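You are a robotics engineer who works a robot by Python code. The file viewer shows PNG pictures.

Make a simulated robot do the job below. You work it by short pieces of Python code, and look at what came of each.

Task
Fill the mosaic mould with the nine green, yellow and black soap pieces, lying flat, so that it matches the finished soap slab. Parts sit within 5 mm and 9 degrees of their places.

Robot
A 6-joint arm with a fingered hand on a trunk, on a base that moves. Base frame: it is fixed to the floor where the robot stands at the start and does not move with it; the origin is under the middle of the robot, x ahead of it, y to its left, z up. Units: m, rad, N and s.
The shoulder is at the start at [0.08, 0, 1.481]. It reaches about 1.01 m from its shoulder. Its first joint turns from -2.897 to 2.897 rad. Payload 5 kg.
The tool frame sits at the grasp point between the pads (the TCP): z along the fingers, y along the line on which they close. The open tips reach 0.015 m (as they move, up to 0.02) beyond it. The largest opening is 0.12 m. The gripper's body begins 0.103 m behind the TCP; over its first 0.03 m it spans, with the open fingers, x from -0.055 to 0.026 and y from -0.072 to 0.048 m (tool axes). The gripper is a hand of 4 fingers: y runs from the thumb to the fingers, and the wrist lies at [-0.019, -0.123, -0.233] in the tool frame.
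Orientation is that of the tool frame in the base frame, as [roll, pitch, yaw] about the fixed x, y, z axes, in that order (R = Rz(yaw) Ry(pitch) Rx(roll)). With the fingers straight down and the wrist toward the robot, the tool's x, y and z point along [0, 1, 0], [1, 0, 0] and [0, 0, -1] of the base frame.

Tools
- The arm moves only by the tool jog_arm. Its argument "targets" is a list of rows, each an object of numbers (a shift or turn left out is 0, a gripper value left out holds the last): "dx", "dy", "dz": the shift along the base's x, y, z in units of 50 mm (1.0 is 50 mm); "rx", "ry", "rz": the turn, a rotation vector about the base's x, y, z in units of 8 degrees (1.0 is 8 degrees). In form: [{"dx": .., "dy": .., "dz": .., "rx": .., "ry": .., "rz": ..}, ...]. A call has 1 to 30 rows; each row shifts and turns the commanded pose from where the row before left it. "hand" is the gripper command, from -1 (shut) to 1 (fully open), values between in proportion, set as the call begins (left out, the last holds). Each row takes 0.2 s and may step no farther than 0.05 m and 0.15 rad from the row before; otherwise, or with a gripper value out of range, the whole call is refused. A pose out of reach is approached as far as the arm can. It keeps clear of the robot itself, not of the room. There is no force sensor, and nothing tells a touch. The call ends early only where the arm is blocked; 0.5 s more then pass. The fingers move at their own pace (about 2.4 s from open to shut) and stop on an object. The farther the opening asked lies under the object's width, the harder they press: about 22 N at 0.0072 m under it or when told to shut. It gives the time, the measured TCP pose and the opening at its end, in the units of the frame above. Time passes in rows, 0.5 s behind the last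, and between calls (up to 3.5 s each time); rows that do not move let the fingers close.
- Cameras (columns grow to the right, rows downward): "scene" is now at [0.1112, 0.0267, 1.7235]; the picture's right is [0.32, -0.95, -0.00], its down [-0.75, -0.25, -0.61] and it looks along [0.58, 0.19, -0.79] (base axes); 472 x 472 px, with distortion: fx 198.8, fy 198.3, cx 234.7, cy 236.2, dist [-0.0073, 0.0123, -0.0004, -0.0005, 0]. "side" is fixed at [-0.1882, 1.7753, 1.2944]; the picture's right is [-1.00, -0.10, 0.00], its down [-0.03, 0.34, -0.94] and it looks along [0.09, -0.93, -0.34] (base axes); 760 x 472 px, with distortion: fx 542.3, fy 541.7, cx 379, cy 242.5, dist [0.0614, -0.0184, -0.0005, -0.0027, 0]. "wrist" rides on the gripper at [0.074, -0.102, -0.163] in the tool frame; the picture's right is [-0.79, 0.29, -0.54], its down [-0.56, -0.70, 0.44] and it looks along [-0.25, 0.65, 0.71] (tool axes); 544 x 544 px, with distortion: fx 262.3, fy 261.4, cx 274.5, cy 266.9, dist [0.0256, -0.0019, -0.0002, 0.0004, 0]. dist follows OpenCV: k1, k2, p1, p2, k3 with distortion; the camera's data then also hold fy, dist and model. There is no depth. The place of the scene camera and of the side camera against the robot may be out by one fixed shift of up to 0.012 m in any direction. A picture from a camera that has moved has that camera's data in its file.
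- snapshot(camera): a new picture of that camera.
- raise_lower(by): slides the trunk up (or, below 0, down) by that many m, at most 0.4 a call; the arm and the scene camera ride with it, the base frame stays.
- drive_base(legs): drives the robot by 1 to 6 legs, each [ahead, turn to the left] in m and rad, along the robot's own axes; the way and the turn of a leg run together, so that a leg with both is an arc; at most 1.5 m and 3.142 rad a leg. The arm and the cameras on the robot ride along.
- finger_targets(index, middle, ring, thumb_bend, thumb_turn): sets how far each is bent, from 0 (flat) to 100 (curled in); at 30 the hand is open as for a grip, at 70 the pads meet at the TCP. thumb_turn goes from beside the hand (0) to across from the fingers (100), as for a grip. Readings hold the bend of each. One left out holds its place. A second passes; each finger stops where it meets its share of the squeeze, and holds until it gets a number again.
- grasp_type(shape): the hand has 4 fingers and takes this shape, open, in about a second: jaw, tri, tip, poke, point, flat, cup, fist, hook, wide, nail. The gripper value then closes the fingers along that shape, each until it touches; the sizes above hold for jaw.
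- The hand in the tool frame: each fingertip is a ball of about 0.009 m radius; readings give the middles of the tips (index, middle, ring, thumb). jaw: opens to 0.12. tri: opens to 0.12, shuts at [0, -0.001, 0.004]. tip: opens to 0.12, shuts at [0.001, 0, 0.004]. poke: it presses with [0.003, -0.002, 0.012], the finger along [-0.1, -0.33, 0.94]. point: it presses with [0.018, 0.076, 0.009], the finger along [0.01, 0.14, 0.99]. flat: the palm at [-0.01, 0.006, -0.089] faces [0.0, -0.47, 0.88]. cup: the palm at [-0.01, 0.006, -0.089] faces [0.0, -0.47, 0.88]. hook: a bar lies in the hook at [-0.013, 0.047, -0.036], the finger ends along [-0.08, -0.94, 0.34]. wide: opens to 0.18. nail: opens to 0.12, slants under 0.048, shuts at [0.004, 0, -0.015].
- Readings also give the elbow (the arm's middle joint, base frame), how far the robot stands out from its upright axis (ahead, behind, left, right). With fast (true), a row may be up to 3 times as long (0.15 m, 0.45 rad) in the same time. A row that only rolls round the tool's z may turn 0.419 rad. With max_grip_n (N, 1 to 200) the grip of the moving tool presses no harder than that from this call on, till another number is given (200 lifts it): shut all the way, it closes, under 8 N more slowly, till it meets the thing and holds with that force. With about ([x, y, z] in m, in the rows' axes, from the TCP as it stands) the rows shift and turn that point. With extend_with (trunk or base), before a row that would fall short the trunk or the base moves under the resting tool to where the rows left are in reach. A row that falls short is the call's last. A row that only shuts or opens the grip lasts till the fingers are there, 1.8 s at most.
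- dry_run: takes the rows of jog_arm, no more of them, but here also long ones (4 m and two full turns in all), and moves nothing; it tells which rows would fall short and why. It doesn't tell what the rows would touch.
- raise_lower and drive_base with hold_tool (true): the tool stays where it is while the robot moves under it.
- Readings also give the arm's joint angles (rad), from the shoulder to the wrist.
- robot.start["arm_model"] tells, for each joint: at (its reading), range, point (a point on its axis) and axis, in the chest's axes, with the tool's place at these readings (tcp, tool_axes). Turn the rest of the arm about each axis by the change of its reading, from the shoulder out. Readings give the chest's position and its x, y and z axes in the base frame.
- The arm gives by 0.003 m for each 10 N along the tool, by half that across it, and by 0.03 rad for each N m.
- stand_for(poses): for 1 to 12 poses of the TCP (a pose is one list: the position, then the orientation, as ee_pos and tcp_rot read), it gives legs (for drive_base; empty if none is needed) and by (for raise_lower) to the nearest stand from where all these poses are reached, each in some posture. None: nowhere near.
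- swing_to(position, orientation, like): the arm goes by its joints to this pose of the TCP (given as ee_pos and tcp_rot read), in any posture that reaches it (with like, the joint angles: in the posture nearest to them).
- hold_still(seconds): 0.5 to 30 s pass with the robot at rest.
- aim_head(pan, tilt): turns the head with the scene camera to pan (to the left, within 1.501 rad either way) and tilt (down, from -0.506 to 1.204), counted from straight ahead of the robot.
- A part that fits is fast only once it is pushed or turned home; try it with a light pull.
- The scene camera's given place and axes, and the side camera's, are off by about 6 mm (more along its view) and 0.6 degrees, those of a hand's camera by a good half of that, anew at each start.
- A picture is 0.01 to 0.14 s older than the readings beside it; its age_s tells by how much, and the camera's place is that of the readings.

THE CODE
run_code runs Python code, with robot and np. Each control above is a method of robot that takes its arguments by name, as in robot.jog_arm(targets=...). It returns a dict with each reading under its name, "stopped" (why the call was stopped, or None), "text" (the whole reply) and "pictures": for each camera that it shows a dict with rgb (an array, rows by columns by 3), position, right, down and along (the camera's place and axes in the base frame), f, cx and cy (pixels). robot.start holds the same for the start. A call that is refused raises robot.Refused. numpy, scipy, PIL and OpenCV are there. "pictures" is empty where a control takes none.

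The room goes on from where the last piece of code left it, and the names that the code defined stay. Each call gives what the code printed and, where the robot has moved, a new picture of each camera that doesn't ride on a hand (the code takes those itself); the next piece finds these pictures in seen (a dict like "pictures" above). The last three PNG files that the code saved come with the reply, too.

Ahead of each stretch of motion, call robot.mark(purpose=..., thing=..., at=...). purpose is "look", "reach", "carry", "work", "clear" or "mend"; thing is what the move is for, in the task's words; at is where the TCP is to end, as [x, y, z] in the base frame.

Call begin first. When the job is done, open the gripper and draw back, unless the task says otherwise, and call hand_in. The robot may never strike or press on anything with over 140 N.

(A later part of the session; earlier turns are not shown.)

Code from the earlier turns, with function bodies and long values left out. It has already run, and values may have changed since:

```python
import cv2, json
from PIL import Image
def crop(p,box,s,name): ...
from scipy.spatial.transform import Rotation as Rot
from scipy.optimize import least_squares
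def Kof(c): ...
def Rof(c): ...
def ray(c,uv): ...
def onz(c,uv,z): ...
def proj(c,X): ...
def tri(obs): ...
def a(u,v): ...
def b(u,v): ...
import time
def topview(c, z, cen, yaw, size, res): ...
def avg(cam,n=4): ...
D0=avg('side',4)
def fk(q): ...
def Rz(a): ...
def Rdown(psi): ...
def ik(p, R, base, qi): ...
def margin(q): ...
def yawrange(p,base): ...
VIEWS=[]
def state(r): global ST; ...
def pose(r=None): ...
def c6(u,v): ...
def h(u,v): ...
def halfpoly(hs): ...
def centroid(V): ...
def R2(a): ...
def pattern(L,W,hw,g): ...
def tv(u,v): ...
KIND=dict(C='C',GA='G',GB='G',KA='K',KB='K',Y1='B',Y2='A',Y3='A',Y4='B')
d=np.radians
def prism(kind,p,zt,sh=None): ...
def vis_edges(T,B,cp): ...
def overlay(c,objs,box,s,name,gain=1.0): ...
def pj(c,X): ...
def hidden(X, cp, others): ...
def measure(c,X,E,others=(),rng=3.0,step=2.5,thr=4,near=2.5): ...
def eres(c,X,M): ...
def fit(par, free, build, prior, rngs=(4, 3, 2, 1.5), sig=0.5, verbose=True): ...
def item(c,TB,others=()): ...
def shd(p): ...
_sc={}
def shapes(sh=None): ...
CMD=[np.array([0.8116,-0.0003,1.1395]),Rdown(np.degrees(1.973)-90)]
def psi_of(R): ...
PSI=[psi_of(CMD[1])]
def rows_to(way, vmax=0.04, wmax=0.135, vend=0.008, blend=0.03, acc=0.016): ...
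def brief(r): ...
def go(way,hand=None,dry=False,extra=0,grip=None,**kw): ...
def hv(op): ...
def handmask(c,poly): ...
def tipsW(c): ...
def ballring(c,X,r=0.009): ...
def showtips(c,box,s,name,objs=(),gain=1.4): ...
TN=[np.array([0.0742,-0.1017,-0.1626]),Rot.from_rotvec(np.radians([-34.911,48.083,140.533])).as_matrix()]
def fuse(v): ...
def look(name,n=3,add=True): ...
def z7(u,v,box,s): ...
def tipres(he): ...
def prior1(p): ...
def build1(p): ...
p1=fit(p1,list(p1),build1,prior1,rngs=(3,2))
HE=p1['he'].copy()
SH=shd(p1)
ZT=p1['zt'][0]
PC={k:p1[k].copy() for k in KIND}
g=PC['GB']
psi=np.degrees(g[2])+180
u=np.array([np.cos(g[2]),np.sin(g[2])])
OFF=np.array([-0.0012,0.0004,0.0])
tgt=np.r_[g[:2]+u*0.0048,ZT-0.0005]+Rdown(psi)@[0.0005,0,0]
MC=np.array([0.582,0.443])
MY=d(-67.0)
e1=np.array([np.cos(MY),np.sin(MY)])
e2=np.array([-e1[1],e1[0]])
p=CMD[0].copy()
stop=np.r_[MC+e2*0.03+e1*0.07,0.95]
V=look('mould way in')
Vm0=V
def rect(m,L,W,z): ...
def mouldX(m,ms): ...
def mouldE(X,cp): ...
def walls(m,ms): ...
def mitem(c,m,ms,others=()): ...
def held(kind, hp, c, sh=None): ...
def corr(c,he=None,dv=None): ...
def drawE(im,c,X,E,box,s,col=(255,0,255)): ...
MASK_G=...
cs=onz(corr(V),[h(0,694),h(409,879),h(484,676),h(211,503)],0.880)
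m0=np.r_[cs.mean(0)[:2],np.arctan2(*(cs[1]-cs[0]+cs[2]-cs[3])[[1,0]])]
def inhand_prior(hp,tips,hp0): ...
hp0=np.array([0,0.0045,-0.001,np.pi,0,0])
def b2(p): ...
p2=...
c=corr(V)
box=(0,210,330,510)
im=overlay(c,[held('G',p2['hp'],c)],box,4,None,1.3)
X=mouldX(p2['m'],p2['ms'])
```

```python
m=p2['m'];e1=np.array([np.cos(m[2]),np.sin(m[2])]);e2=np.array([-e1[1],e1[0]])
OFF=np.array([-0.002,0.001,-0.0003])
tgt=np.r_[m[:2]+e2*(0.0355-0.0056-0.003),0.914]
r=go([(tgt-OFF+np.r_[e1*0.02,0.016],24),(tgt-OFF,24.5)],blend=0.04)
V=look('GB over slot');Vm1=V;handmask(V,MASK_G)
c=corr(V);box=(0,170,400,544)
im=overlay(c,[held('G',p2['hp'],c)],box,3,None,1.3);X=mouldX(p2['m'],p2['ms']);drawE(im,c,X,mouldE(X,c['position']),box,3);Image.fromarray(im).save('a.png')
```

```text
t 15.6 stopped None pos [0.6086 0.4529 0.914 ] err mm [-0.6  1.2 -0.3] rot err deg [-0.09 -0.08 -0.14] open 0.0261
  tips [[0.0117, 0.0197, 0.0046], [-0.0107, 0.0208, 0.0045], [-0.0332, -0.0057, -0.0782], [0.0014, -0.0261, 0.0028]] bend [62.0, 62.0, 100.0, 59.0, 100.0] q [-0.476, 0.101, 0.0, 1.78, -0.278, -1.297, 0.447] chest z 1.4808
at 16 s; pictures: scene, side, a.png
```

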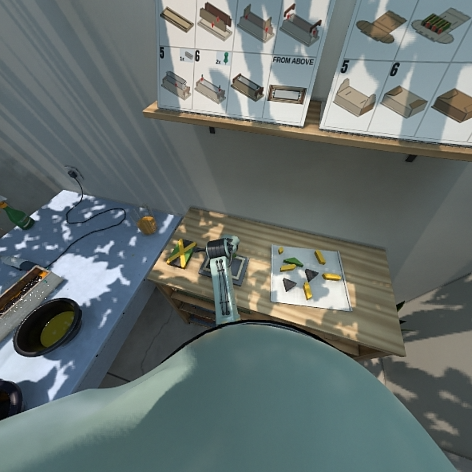

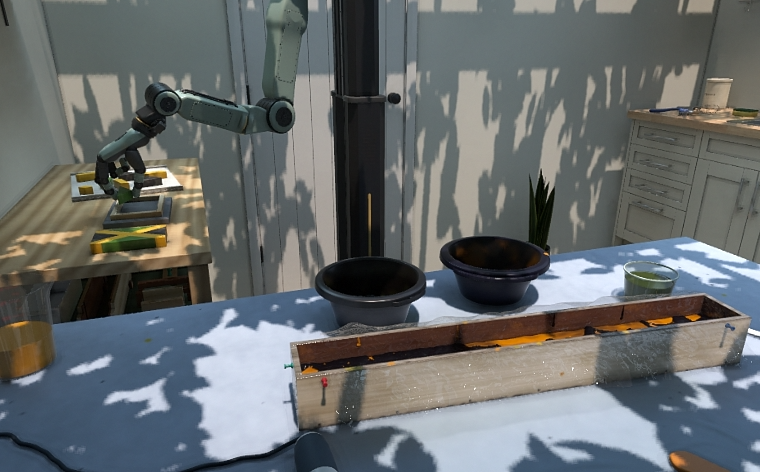

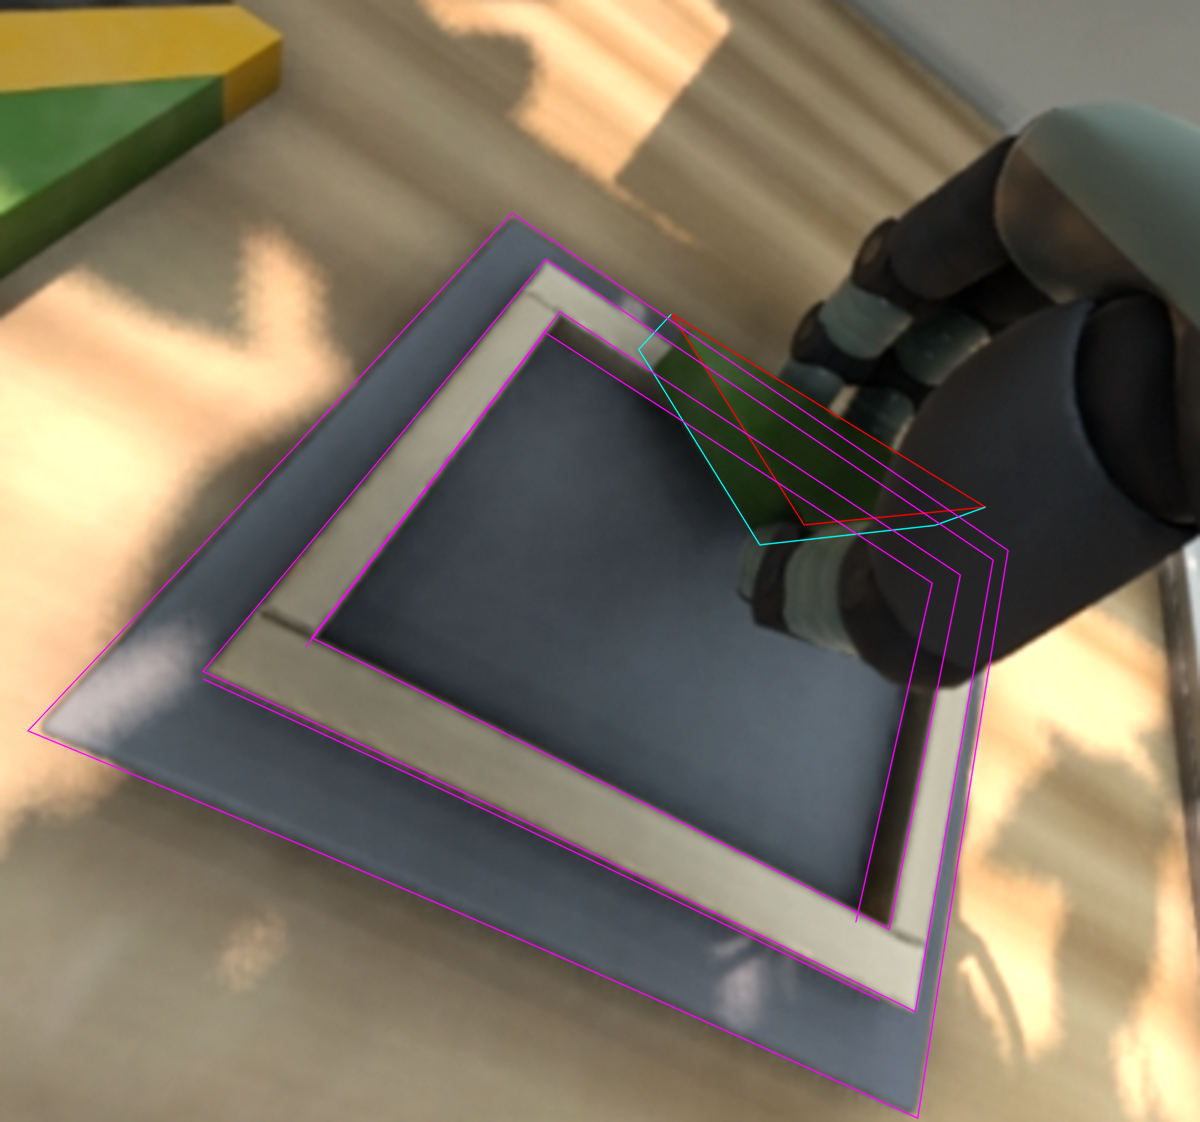

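```python
def rounded(V,r,n=5):
    out=[]
    for i in range(len(V)):
        a_=V[i]-V[i-1];b_=V[(i+1)%len(V)]-V[i];n1=np.array([a_[1],-a_[0]])/np.linalg.norm(a_);n2=np.array([b_[1],-b_[0]])/np.linalg.norm(b_)
        ce=V[i]-r*(n1+n2)/(1+n1@n2);t1=np.arctan2(n1[1],n1[0]);dt=np.arccos(n1@n2)
        t=t1+np.linspace(0,1,n)*dt;out.append(ce+r*np.c_[np.cos(t),np.sin(t)])
    return np.concatenate(out)
def shd(p): return dict(zip(['L','W','hw','g','H','r'],p['sh']))
def shapes(sh=None):
    sh=sh or SH;key=(sh['L'],sh['W'],sh['hw'],sh['g'],sh['r'])
    if key not in _sc:
        if len(_sc)>500:_sc.clear()
        o=pattern(*key[:4])
        for k in o:o[k]['V0']=o[k]['V'];o[k]['V']=rounded(o[k]['V'],sh['r'])
        _sc[key]=o
    return _sc[key]
def vis_edges(T,B,cp):
    n=len(T);E=[];fv=(np.cross(np.roll(T,-1,0)-T,T-B)*(cp-T)).sum(1)>0;ln=np.linalg.norm(np.roll(T,-1,0)-T,axis=1)
    for i in range(n):
        j=(i+1)%n
        E.append((i,j,'crease' if fv[i] else 'sil'))
        if fv[i]:E.append((n+i,n+j,'bot'))
        if fv[i]!=fv[i-1]:E.append((i,n+i,'vsil'))
    return E
def hidden(X,cp,others):
    out=np.zeros(len(X),bool);dd=cp-X
    for T,B in others:
        up=T[0]-B[0];up=up/np.linalg.norm(up)
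        N=np.r_[[up,-up],np.cross(np.roll(T,-1,0)-T,up)];N/=np.linalg.norm(N,axis=1,keepdims=True);Pp=np.r_[[T[0],B[0]],T]
        a_=X@N.T-(N*Pp).sum(1)-hidden.m;b_=dd@N.T;t=-a_/np.where(np.abs(b_)<1e-12,1e-12,b_)
        hi=np.minimum(1,np.where(b_>0,t,1).min(1));lo=np.maximum(1e-4,np.where(b_<0,t,0).max(1));out|=lo<hi
    return out
hidden.m=0.0008
p3=dict(p1);p3['sh']=np.r_[p1['sh'],0.002];p3.update(m=p2['m'],ms=p2['ms'],hp=p2['hp'],dv4=np.zeros(6),dv5=np.zeros(6))
def build3(p):
    out=[];sh=shd(p);pr0={k:prism(KIND[k],p[k],p['zt'][0],sh) for k in list(KIND)};g2=prism('G',p['GA2'],p['zt'][0],sh)
    for n,v in enumerate(VIEWS[:6]):
        c=corr(v,p['he'],p['dv%d'%n]);pr=dict(pr0)
        if n>=2:pr['GA']=g2
        if n>=4:
            del pr['GB'];hb=held('G',p['hp'],c,sh);out+=[mitem(c,p['m'],p['ms'],[hb]),item(c,hb)]
        if n<5:
            for k in pr: out.append(item(c,pr[k],[pr[j] for j in pr if j!=k]))
    return out
def prior3(p):
    r=[p['he'][:3]/0.002,p['he'][3:]/0.004,(p['sh']-[0.15,0.09,0.011,0.0006,0.022,0.002])/[0.01,0.01,0.003,0.002,0.003,0.002],tipres(p['he']),inhand_prior(p['hp'],0,hp0)]
    for n in range(6): r+=[p['dv%d'%n][:3]/0.0005,p['dv%d'%n][3:]/0.0012]
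    return np.concatenate(r)
t0=time.time()
p3=fit(p3,list(p3),build3,prior3,rngs=(3,2))
print(time.time()-t0)
for k in ['zt','sh','he','m','ms','hp','dv0','dv1','dv2','dv3','dv4','dv5']:print(k,(p3[k]*1000).round(2),(fit.sd[k]*1000).round(2))
HE=p3['he'].copy();SH=shd(p3);ZT=p3['zt'][0];PC={k:p3[k].copy() for k in KIND};PC['GA']=p3['GA2'].copy()
overlay(corr(VIEWS[2],HE,p3['dv2']),[prism(KIND[k],PC[k],ZT) for k in PC],(110,325,240,455),9,'a.png',1.3);
c=corr(Vm0,HE,p3['dv4']);overlay(c,[held('G',p3['hp'],c)],(205,265,315,365),10,'b.png',1.8);
```

```text
n 3447 median px 0.104 cost 102.1
37.22691297531128
zt [876.35] [1.33]
sh [149.86  91.44  10.93   0.49  22.61   2.02] [0.84 0.68 0.1  0.1  0.14 0.09]
he [ 1.12 -2.49 -0.09  4.94 -1.7   3.21] [0.61 0.73 1.29 1.2  1.05 0.91]
m [  581.95   442.29 -1168.1 ] [1.05 0.64 1.19]
ms [880.67 148.62  91.71  11.64  14.35  28.87  27.85] [2.27 1.33 0.83 0.12 0.22 0.27 0.25]
hp [   0.7     5.39   -1.49 3151.62   10.02  -31.93] [ 0.76  1.17  1.42 21.43 22.54 26.66]
dv0 [ 0.23 -0.09  0.04 -0.23 -0.21 -0.59] [0.45 0.44 0.46 0.96 1.06 0.97]
dv1 [-0.3  -0.14  0.41  0.34  0.47  0.1 ] [0.36 0.36 0.42 1.   1.06 0.87]
dv2 [-0.13 -0.82 -0.21 -0.26 -0.44  0.38] [0.32 0.35 0.34 1.13 1.12 0.97]
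dv3 [ 0.22  0.73  0.32  0.2  -0.25  0.1 ] [0.33 0.34 0.34 0.96 1.05 0.83]
dv4 [ 0.14  0.14 -1.    0.13  0.49 -0.68] [0.34 0.41 0.33 0.97 1.06 0.85]
dv5 [-0.17  0.19  0.44  0.33 -0.03  0.63] [0.37 0.45 0.39 1.02 1.13 0.9 ]
at 16 s; pictures: a.png, b.png
```

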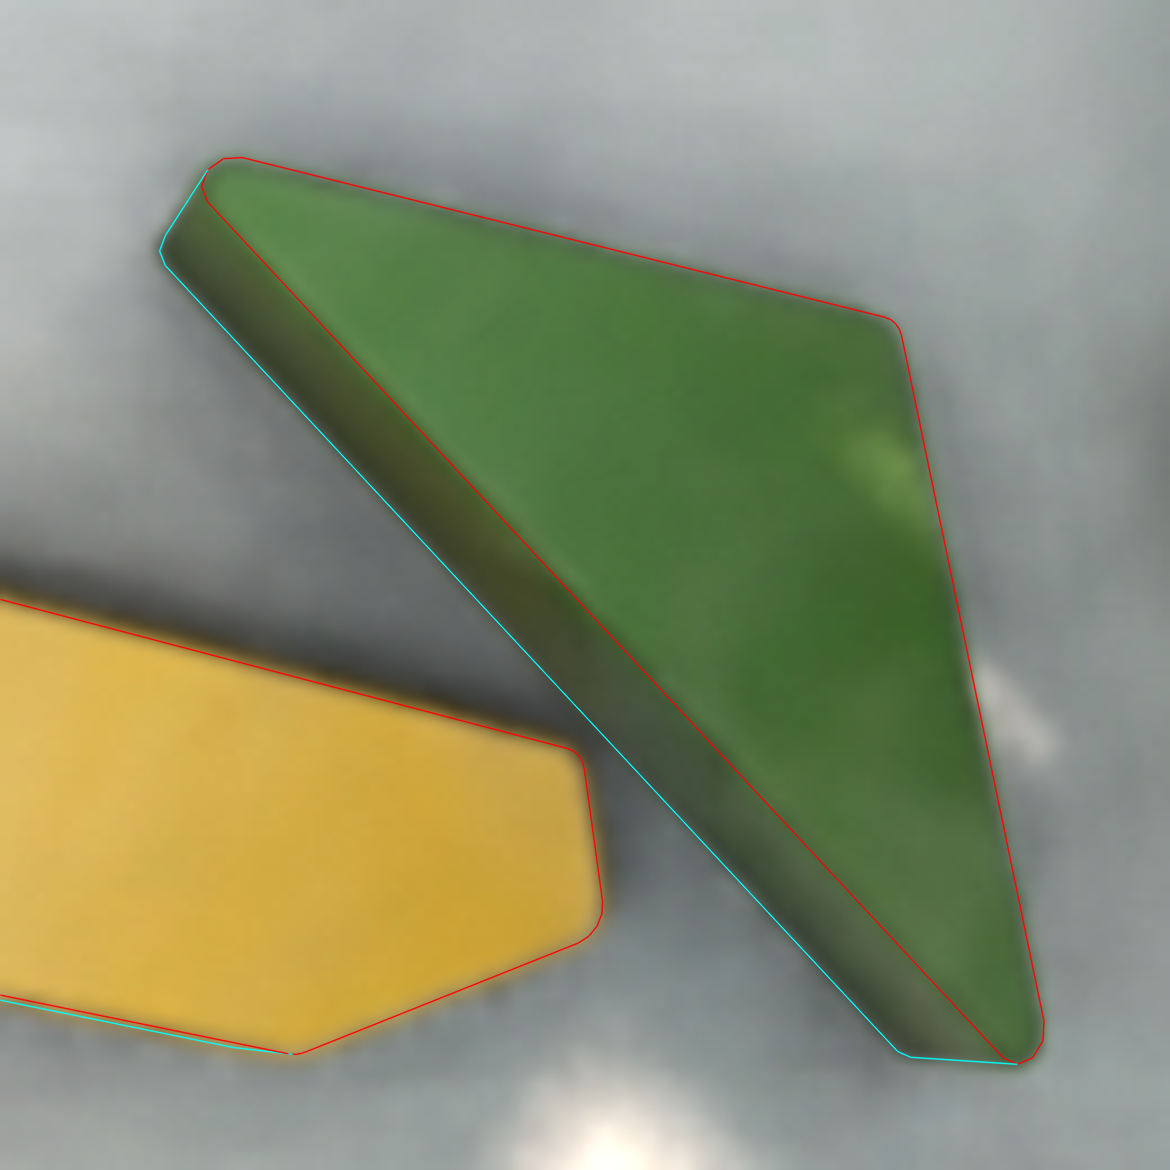

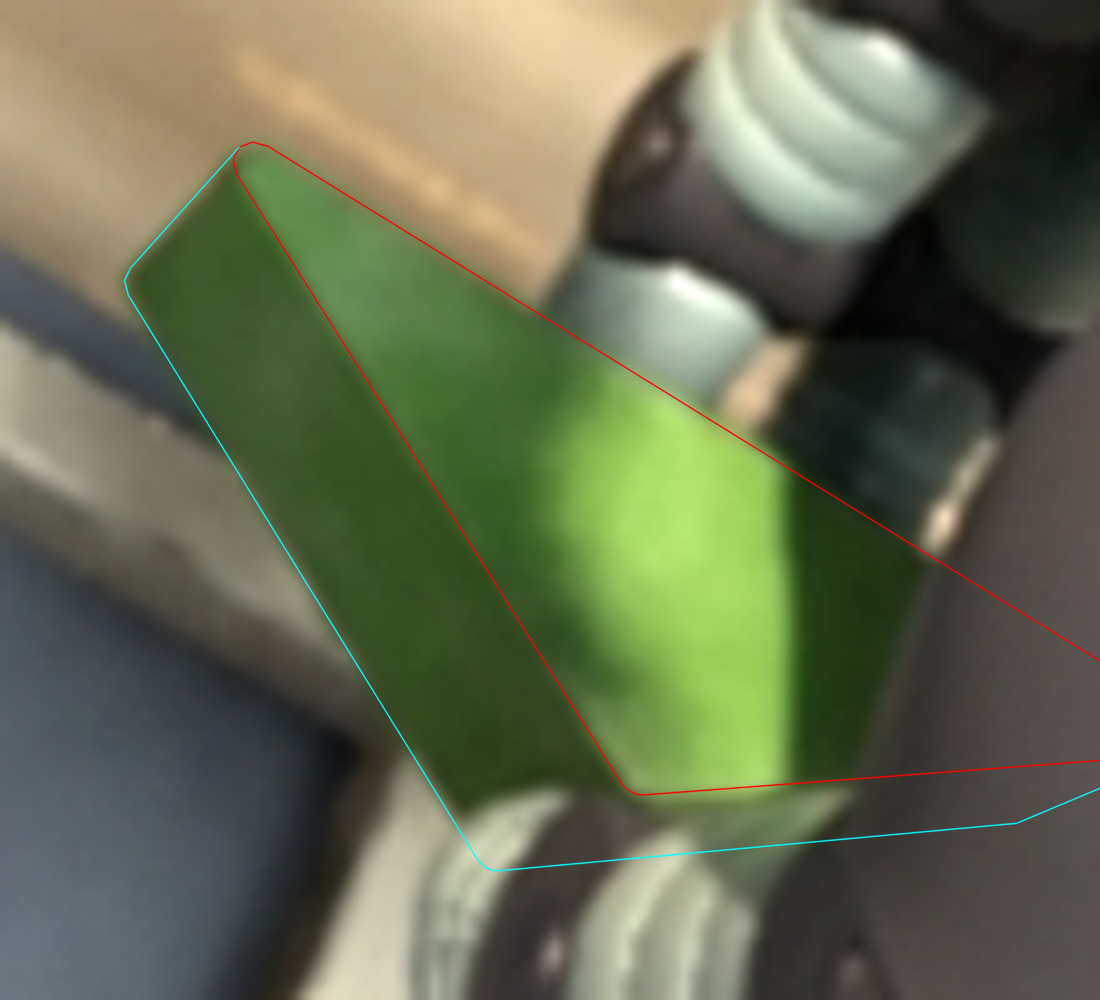

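```python
D1=avg('side',8)
for D in(D0,D1):
    Rr=Rof(D);D.update(right=Rr[:,0],down=Rr[:,1],along=Rr[:,2],tcp=D['position'].copy(),Rt=np.eye(3))
# first guess of the side camera's error from the tray pieces
Xs=np.array([[*PC['C'][:2],ZT-0.011],[*PC['KB'][:2],ZT-0.011],[*PC['Y1'][:2],ZT-0.011],[*PC['Y4'][:2],ZT-0.011]])
us=np.array([b(277,300),b(673,252),b(291,217),b(489,266)])
s=least_squares(lambda x:np.r_[(pj(corr(D0,np.zeros(6),x),Xs)-us).ravel(),x[:3]/0.009,x[3:]/0.007],np.zeros(6),x_scale=0.01);print(s.x,s.fun[:8])
p4=dict(p3);p4['side']=s.x
def build4(p):
    out=build3(p);sh=shd(p)
    pr={k:prism(KIND[k],p[k],p['zt'][0],sh) for k in KIND}
    c=corr(D0,np.zeros(6),p['side'])
    out+=[item(c,pr[k],[pr[j] for j in pr if j!=k]) for k in pr]+[mitem(c,p['m'],p['ms'])]
    c=corr(D1,np.zeros(6),p['side']);out.append(item(c,held('G',p['hp'],corr(Vm1,p['he'],p['dv5']),sh)))
    return out
pri4=lambda p:np.r_[prior3(p),p['side'][:3]/0.009,p['side'][3:]/0.007]
p4=fit(p4,['side'],lambda p:build4(p)[-11:],pri4,rngs=(3,2))
p4=fit(p4,list(p4),build4,pri4,rngs=(2,1.5))
for k in ['zt','sh','he','m','ms','hp','side','dv4','dv5']:print(k,(p4[k]*1000).round(2),(fit.sd[k]*1000).round(2))
box=(60,150,200,260)
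c=corr(D0,np.zeros(6),p4['side']);im=overlay(c,[prism(KIND[k],p4[k],p4['zt'][0],shd(p4)) for k in KIND],box,9,None);X=mouldX(p4['m'],p4['ms']);drawE(im,c,X,mouldE(X,c['position']),box,9);Image.fromarray(im).save('a.png')
c=corr(D1,np.zeros(6),p4['side']);im=overlay(c,[held('G',p4['hp'],corr(Vm1,p4['he'],p4['dv5']),shd(p4))],box,9,None);drawE(im,c,X,mouldE(X,c['position']),box,9);Image.fromarray(im).save('b.png')
```

```text
[ 0.0022 -0.0008 -0.0044  0.0035  0.0038 -0.0009] [-0.0099  0.3219 -1.1341 -0.4839  1.129   0.1373 -0.0462  0.1462]
n 181 median px 0.341 cost 31.3
n 3628 median px 0.106 cost 116.6
zt [876.26] [1.15]
sh [149.81  91.42  10.93   0.49  22.6    2.01] [0.83 0.67 0.1  0.1  0.14 0.09]
he [ 1.05 -2.37  0.11  5.09 -1.73  3.18] [0.6  0.68 1.13 1.18 1.04 0.9 ]
m [  582.44   442.24 -1167.99] [0.83 0.64 1.17]
ms [879.2  149.44  92.22  11.71  14.44  29.03  28.01] [1.3  0.64 0.4  0.08 0.18 0.15 0.13]
hp [   0.73    4.98   -1.96 3154.73    6.72  -29.4 ] [ 0.73  0.89  1.13 17.68 19.61 21.81]
side [ 1.85  1.59 -2.56  5.58  1.95 -2.32] [4.25 6.3  4.54 2.82 3.93 2.15]
dv4 [ 0.19 -0.01 -0.95  0.08  0.5  -0.69] [0.32 0.35 0.31 0.96 1.06 0.84]
dv5 [-0.28  0.35  0.3   0.4  -0.02  0.69] [0.35 0.37 0.35 1.02 1.13 0.9 ]
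at 16 s; pictures: a.png, b.png
```

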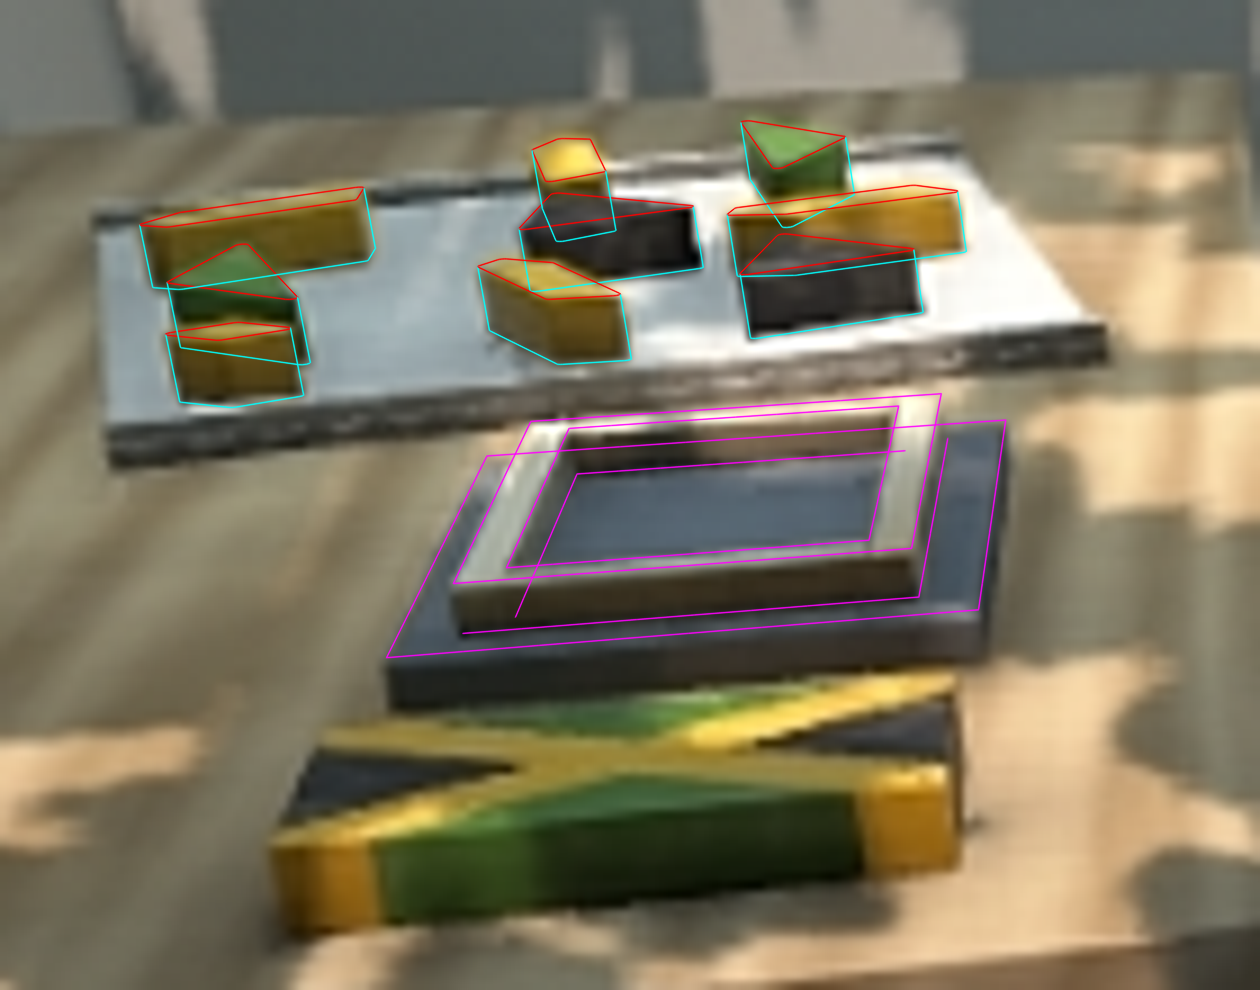

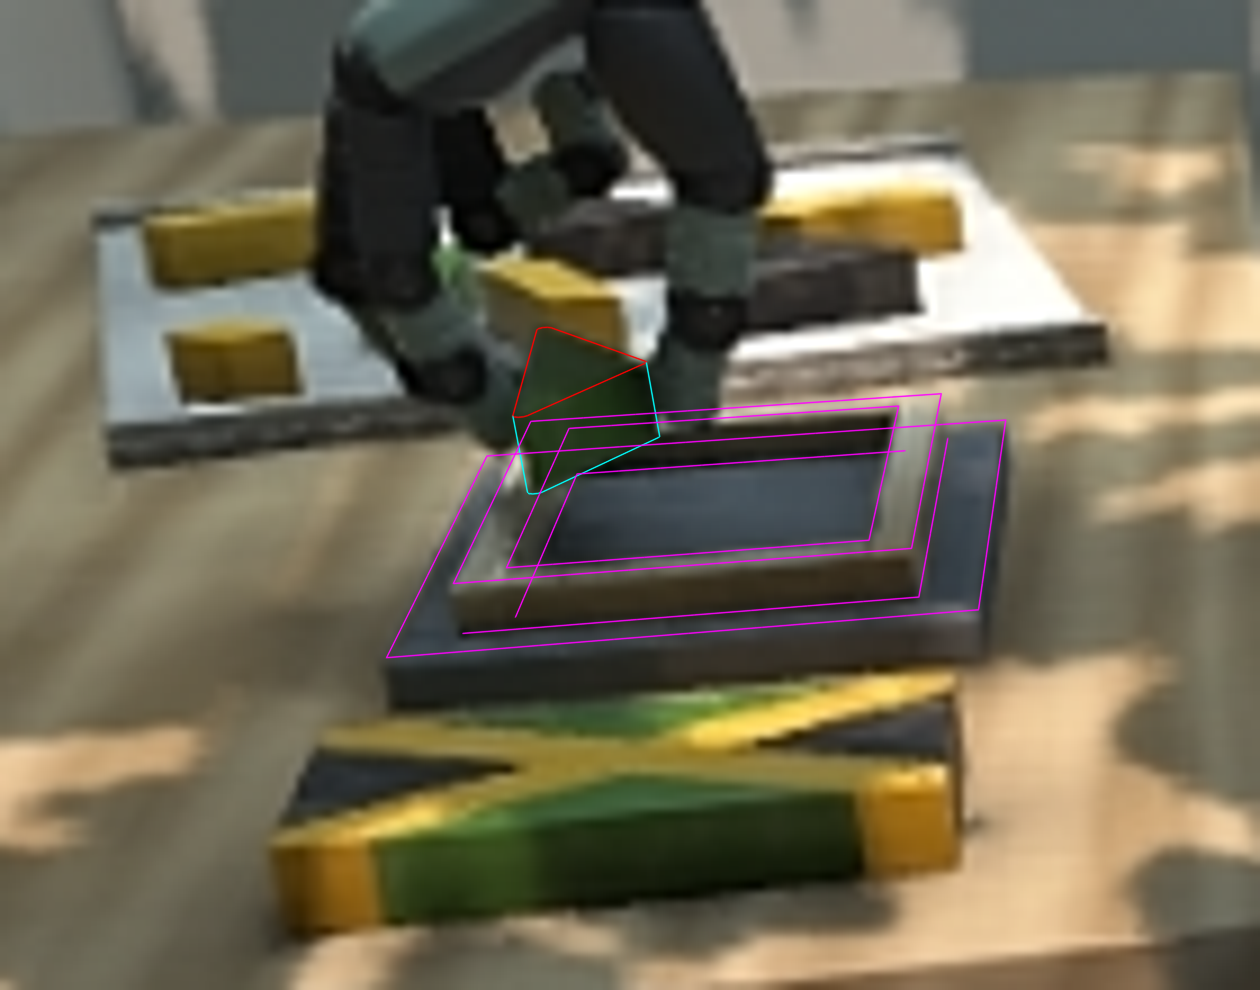

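```python
HE=p4['he'].copy();SH=shd(p4);ZT=p4['zt'][0];PC={k:p4[k].copy() for k in KIND};PC['GA']=p4['GA2'].copy()
MM=p4['m'].copy();MS=p4['ms'].copy();SIDE=p4['side'].copy()
PLACED={}   # name -> pose in mould frame
def m2w(q): return np.r_[MM[:2]+R2(MM[2])@np.array(q[:2]),MM[2]+q[2]]
def w2m(q): return np.r_[R2(-MM[2])@(np.array(q[:2])-MM[:2]),(q[2]-MM[2]+np.pi)%(2*np.pi)-np.pi]
def ztm(): return MS[0]-MS[4]+SH['H']
def placed(P_=None): return {k:prism(KIND[k],m2w(q),ztm()) for k,q in (P_ or PLACED).items()}
def hpose(hp,c):
    Rp=c['Rt']@Rot.from_rotvec([hp[4],hp[5],0]).as_matrix()@Rdown(0).T@Rz(hp[3]);X=c['tcp']+c['Rt']@hp[:3]
    return X,Rp
def rel(views,kind,hp0,sig,name='a.png',box=(90,200,380,470),s=4,gain=1.5,rngs=(4,2.5,1.5)):
    par=dict(hp=hp0);par.update({'dv%d'%i:v.get('dv',np.zeros(6)) for i,v in enumerate(views)})
    pl=placed()
    def bb(p):
        out=[]
        for i,v in enumerate(views):
            c=corr(v,HE,p['dv%d'%i]);hb=held(kind,p['hp'],c)
            out+=[mitem(c,MM,MS,[hb]+list(pl.values())),item(c,hb,list(pl.values())+walls(MM,MS))]
            out+=[item(c,pl[k],[hb]+[pl[j] for j in pl if j!=k]+walls(MM,MS)) for k in pl]
        return out
    pr=lambda p:np.concatenate([(p['hp']-hp0)/sig]+[np.r_[p['dv%d'%i][:3]/0.001,p['dv%d'%i][3:]/0.002] for i in range(len(views))])
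    p=fit(par,list(par),bb,pr,rngs=rngs)
    for i,v in enumerate(views):v['dv']=p['dv%d'%i]
    c=corr(views[-1],HE,views[-1]['dv']);X,Rp=hpose(p['hp'],c);q=w2m([X[0],X[1],np.arctan2(Rp[1,0],Rp[0,0])]);T,B=held(kind,p['hp'],c)
    print('hp mm',(p['hp'][:3]*1000).round(1),'deg',np.degrees(p['hp'][3:]).round(1),'sd',(fit.sd['hp'][:3]*1000).round(1),np.degrees(fit.sd['hp'][3:]).round(1),'dv',(views[-1]['dv']*1000).round(1))
    print('in mould frame mm',(q[:2]*1000).round(2),'yaw',np.degrees(q[2]).round(2),'bottom over floor',((B[:,2].min()-MS[0]+MS[4])*1000).round(1),((B[:,2].max()-MS[0]+MS[4])*1000).round(1),'act-cmd',((c['tcp']-CMD[0])*1000).round(1))
    tp=tipsW(c)[[0,1,3]];print('tips in mould frame',[(np.r_[w2m([*t[:2],0])[:2],t[2]-0.009-MS[0]+MS[4]]*1000).round(1) for t in tp],'(z: ball bottom over floor)')
    im=overlay(c,[(T,B)]+list(pl.values()),box,s,None,gain);Xm=mouldX(MM,MS);drawE(im,c,Xm,[e for e in mouldE(Xm,c['position']) if e[0]<4],box,s);Image.fromarray(im).save(name)
    return p['hp'],q,c
def aim(hp,c,qt,ztcp):
    # commanded pose that puts the held piece at qt (mould frame), TCP really at height ztcp
    X,Rp=hpose(hp,c);w=m2w(qt);da=(w[2]-np.arctan2(Rp[1,0],Rp[0,0])+np.pi)%(2*np.pi)-np.pi
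    Xm=X-Rp[:,2]*SH['H']/2
    t=np.r_[w[:2]-R2(da)@(Xm-c['tcp'])[:2],ztcp]
    return t-(c['tcp']-CMD[0]),PSI[0]+np.degrees(da)
SG=np.array([0.004,0.003,0.0007,0.08,0.02,0.02])
hp,q,c=rel([Vm0,Vm1],'G',np.array([0.0003,0.004,-0.0028,np.pi,0,0]),SG)
yG=MS[2]/2+shapes()['G']['V'][:,0].min();xK=MS[1]/2+shapes()['K']['V'][:,0].min();print(yG,xK,{k:v['c'] for k,v in shapes().items()})
zr=MS[0]+0.001+0.009+0.0046
w1=aim(hp,c,[0,yG-0.002,-np.pi/2],zr+0.006);w2=aim(hp,c,[0,yG-0.002,-np.pi/2],zr);w3=aim(hp,c,[0,yG+0.0002,-np.pi/2],zr);print(w1,w3)
```

```text
n 1469 median px 0.146 cost 59.0
hp mm [ 0.7  4.3 -2.9] deg [181.4  -0.3  -0.8] sd [0.3 0.5 0.7] [0.8 0.7 0.9] dv [-0.3  0.4  0.3  0.7 -0.2  0.9]
in mould frame mm [-0.32 32.63] yaw -87.18 bottom over floor 29.3 30.7 act-cmd [-0.5  1.2  0.1]
tips in mould frame [array([-11.6,  47.8,  36.1]), array([10.7, 49.4, 36.2]), array([-0.3,  2.2, 37.8])] (z: ball bottom over floor)
0.03549504204731262 0.05722277911798812 {'A': array([0.0402, 0.0245]), 'B': array([ 0.0402, -0.0245]), 'G': array([0.    , 0.0346]), 'K': array([0.0569, 0.    ]), 'C': array([0., 0.])}
(array([0.6099, 0.452 , 0.8997]), np.float64(21.678304584828417)) (array([0.6119, 0.4529, 0.8937]), np.float64(21.678304584828417))
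at 16 s; pictures: a.png
```

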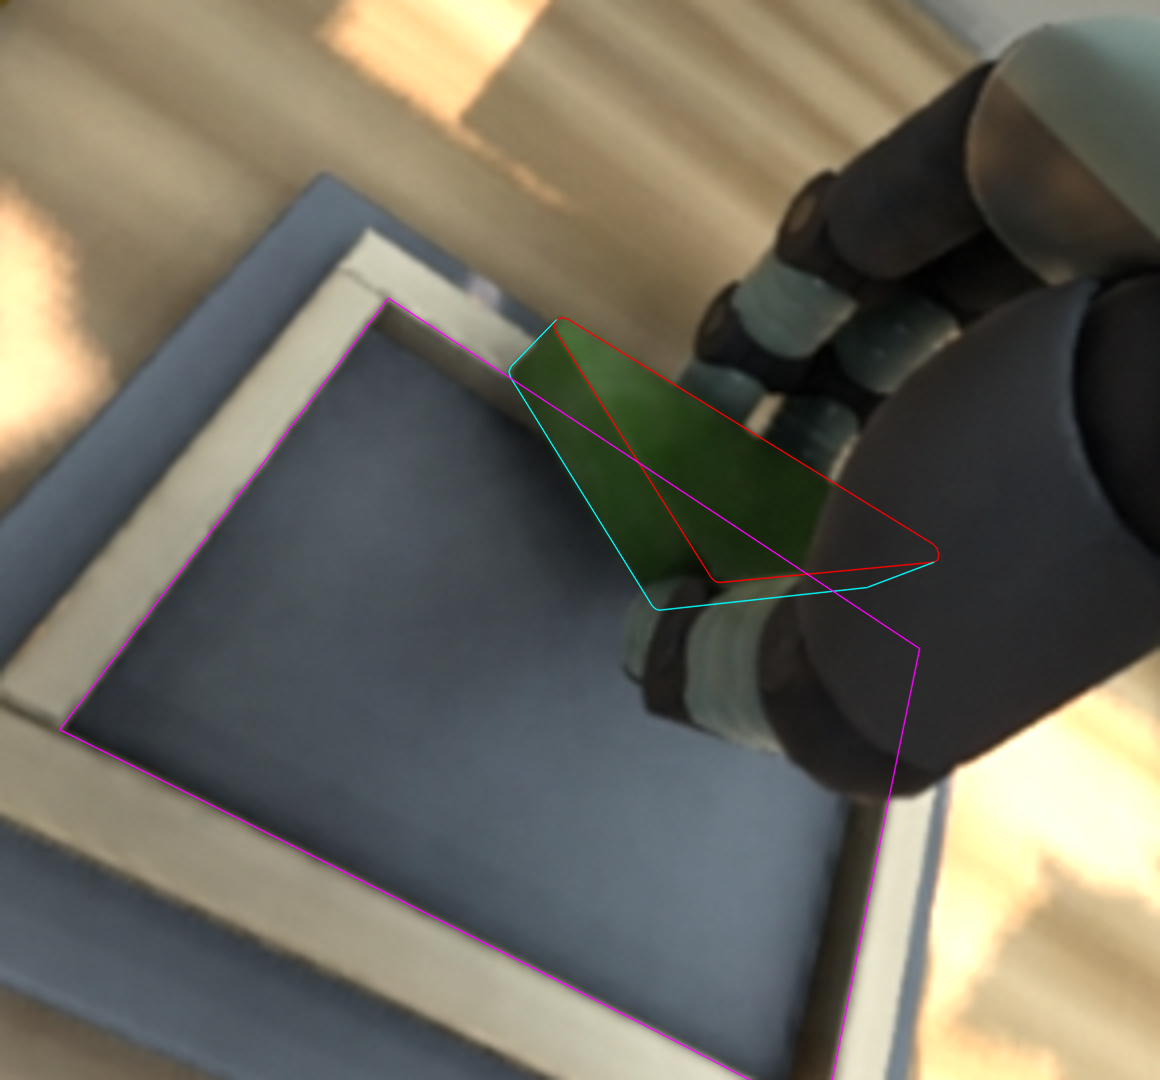

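```python
r=go([w1,w2,w3],vend=0.003,acc=0.008,blend=0.003)
V=look('GB low');handmask(V,MASK_G);Vm2=V
hp,q,c=rel([V],'G',hp,np.array([0.002,0.002,0.0006,0.04,0.02,0.015]))
```

```text
t 16.9 stopped None pos [0.6097 0.4527 0.8969] err mm [-2.2 -0.2  3.2] rot err deg [ 0.34 -0.39  0.22] open 0.0257
  tips [[0.0123, 0.0179, 0.0054], [-0.011, 0.0193, 0.0036], [-0.0332, -0.0057, -0.0782], [-0.0006, -0.0266, 0.0041]] bend [64.0, 63.0, 100.0, 59.0, 100.0] q [-0.483, 0.101, 0.0, 1.726, -0.312, -1.255, 0.517] chest z 1.4817
n 730 median px 0.157 cost 32.6
hp mm [ 0.3  2.9 -2.8] deg [182.7  -0.5  -1. ] sd [0.3 0.5 0.6] [0.8 0.8 0.8] dv [ 0.6  0.4  0.6  0.2 -1.7  0.3]
in mould frame mm [ 0.93 33.9 ] yaw -88.55 bottom over floor 13.0 14.5 act-cmd [-0.6  0.4  4.5]
tips in mould frame [array([-10.8,  49.2,  19.2]), array([12.5, 50.1, 20.9]), array([ 1.2,  4.4, 20.1])] (z: ball bottom over floor)
at 17 s; pictures: scene, side, a.png
```

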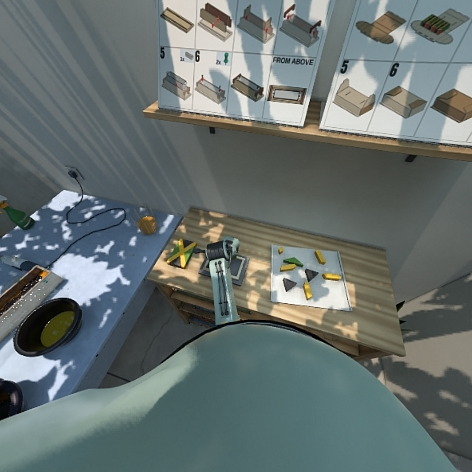

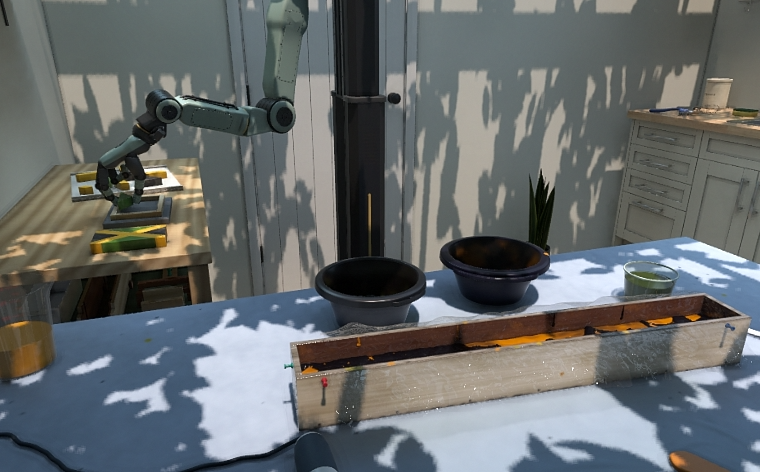

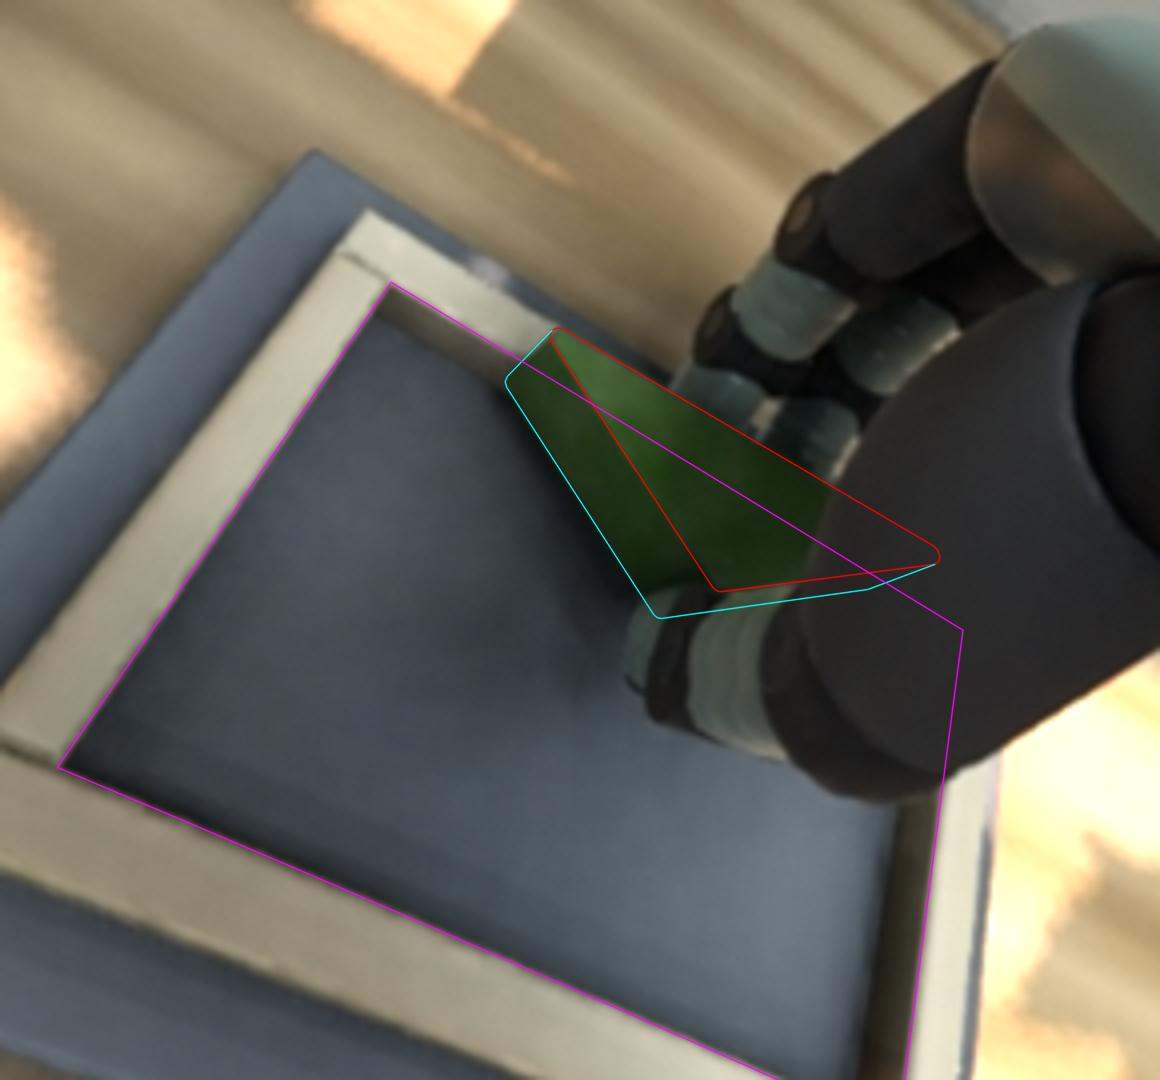

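```python
D2=avg('side',8);Rr=Rof(D2);D2.update(right=Rr[:,0],down=Rr[:,1],along=Rr[:,2],tcp=D2['position'].copy(),Rt=np.eye(3))
cs=corr(D2,np.zeros(6),SIDE);cs['tips']=c['tips'];cs['tcp']=c['tcp'];cs['Rt']=c['Rt']
box=(95,170,165,230)
showtips(cs,box,16,'a.png',[held('G',hp,c)],2.0)
Image.fromarray(overlay(cs,[],box,16,None,2.2)).save('b.png')
showtips(c,(200,255,330,385),8,'c.png',[],2.2)
print(V['raw'][0]-V['Rt']@TN[0],V['raw'][2],CMD[0])
print(fk(np.array(ST['joint angles']))[0],fk(np.array(Vm1['q']))[0])
```

```text
[0.6119 0.4532 0.8982] [0.6097 0.4527 0.8969] [0.6119 0.4529 0.8937]
[ 0.5745  0.2112 -0.5848] [ 0.5711  0.212  -0.5673]
at 17 s; pictures: a.png, b.png, c.png
```

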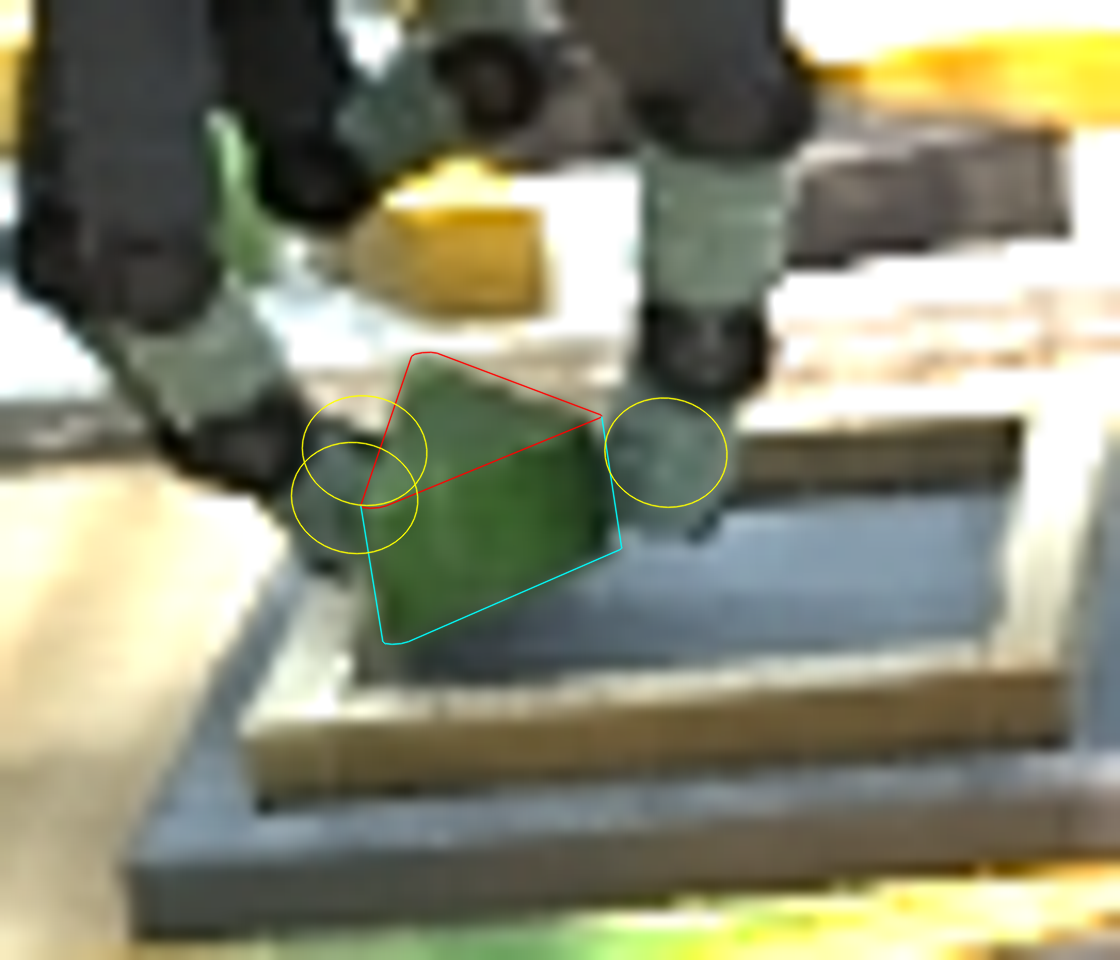

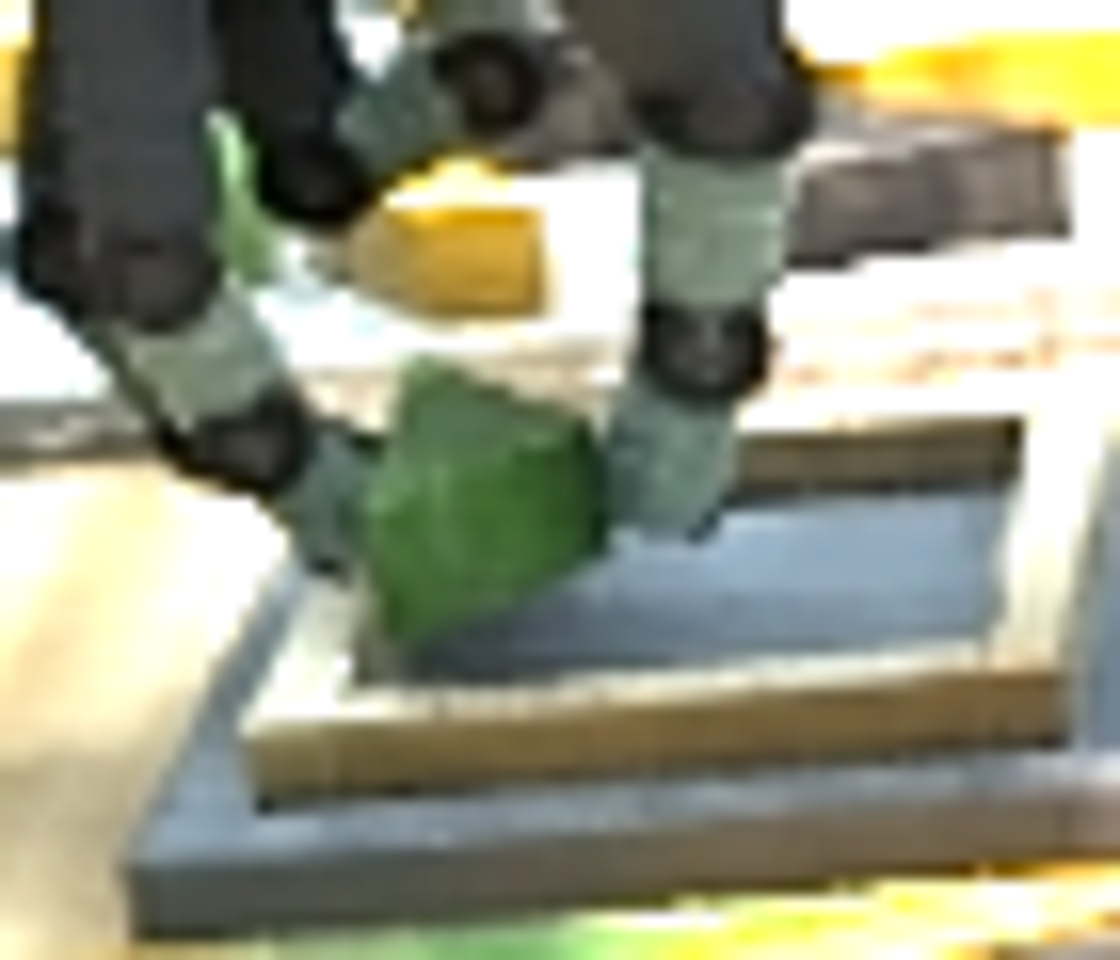

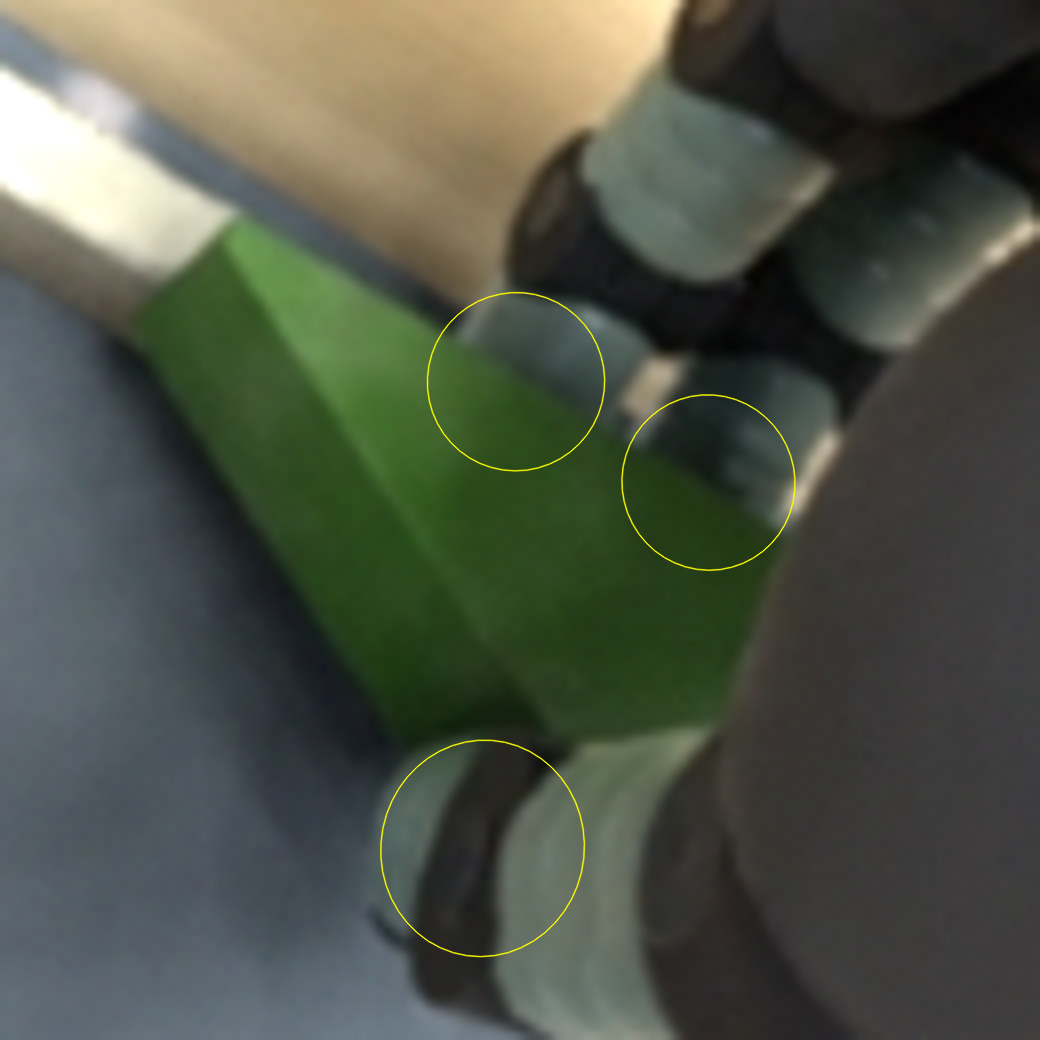

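```python
hpf=hp.copy();hpf[1]=0.0040;hpf[3]=d(182.0)   # where it sits once the fingers are unloaded
cc=dict(c);t_,ps=aim(hpf,c,[0,yG-0.0008,-np.pi/2],0.8988)
t_=t_+(c['tcp']-CMD[0])-np.array([-0.0005,0.001,0.0002]);print(t_-CMD[0],ps-PSI[0])
r=go([(t_,ps)],vend=0.004)
V=look('GB low2');handmask(V,MASK_G);Vm3=V
hp,q,c=rel([V],'G',hp,np.array([0.002,0.002,0.0006,0.04,0.02,0.015]))
```

```text
[-0.0009  0.0003  0.0049] -0.7875109730541965
t 17.7 stopped None pos [0.6104 0.4545 0.899 ] err mm [-0.6  1.3  0.4] rot err deg [ 0.14 -0.04 -0.2 ] open 0.0248
  tips [[0.0132, 0.0192, 0.0055], [-0.0111, 0.0209, 0.0032], [-0.0332, -0.0057, -0.0782], [0.0003, -0.0262, 0.0042]] bend [62.0, 62.0, 100.0, 60.0, 100.0] q [-0.49, 0.105, 0.0, 1.731, -0.325, -1.272, 0.538] chest z 1.4811
n 728 median px 0.164 cost 34.5
hp mm [ 0.7  3.5 -2.8] deg [183.1  -0.8  -1.1] sd [0.3 0.6 0.6] [0.9 0.8 0.8] dv [ 0.4 -0.3 -0.2  0.2 -1.9  1.1]
in mould frame mm [ 0.15 33.8 ] yaw -89.24 bottom over floor 13.9 15.8 act-cmd [-0.4  0.2  0.6]
tips in mould frame [array([-11.7,  50. ,  20. ]), array([12.7, 50.7, 22.3]), array([-0.6,  4.1, 21.2])] (z: ball bottom over floor)
at 18 s; pictures: scene, side, a.png
```

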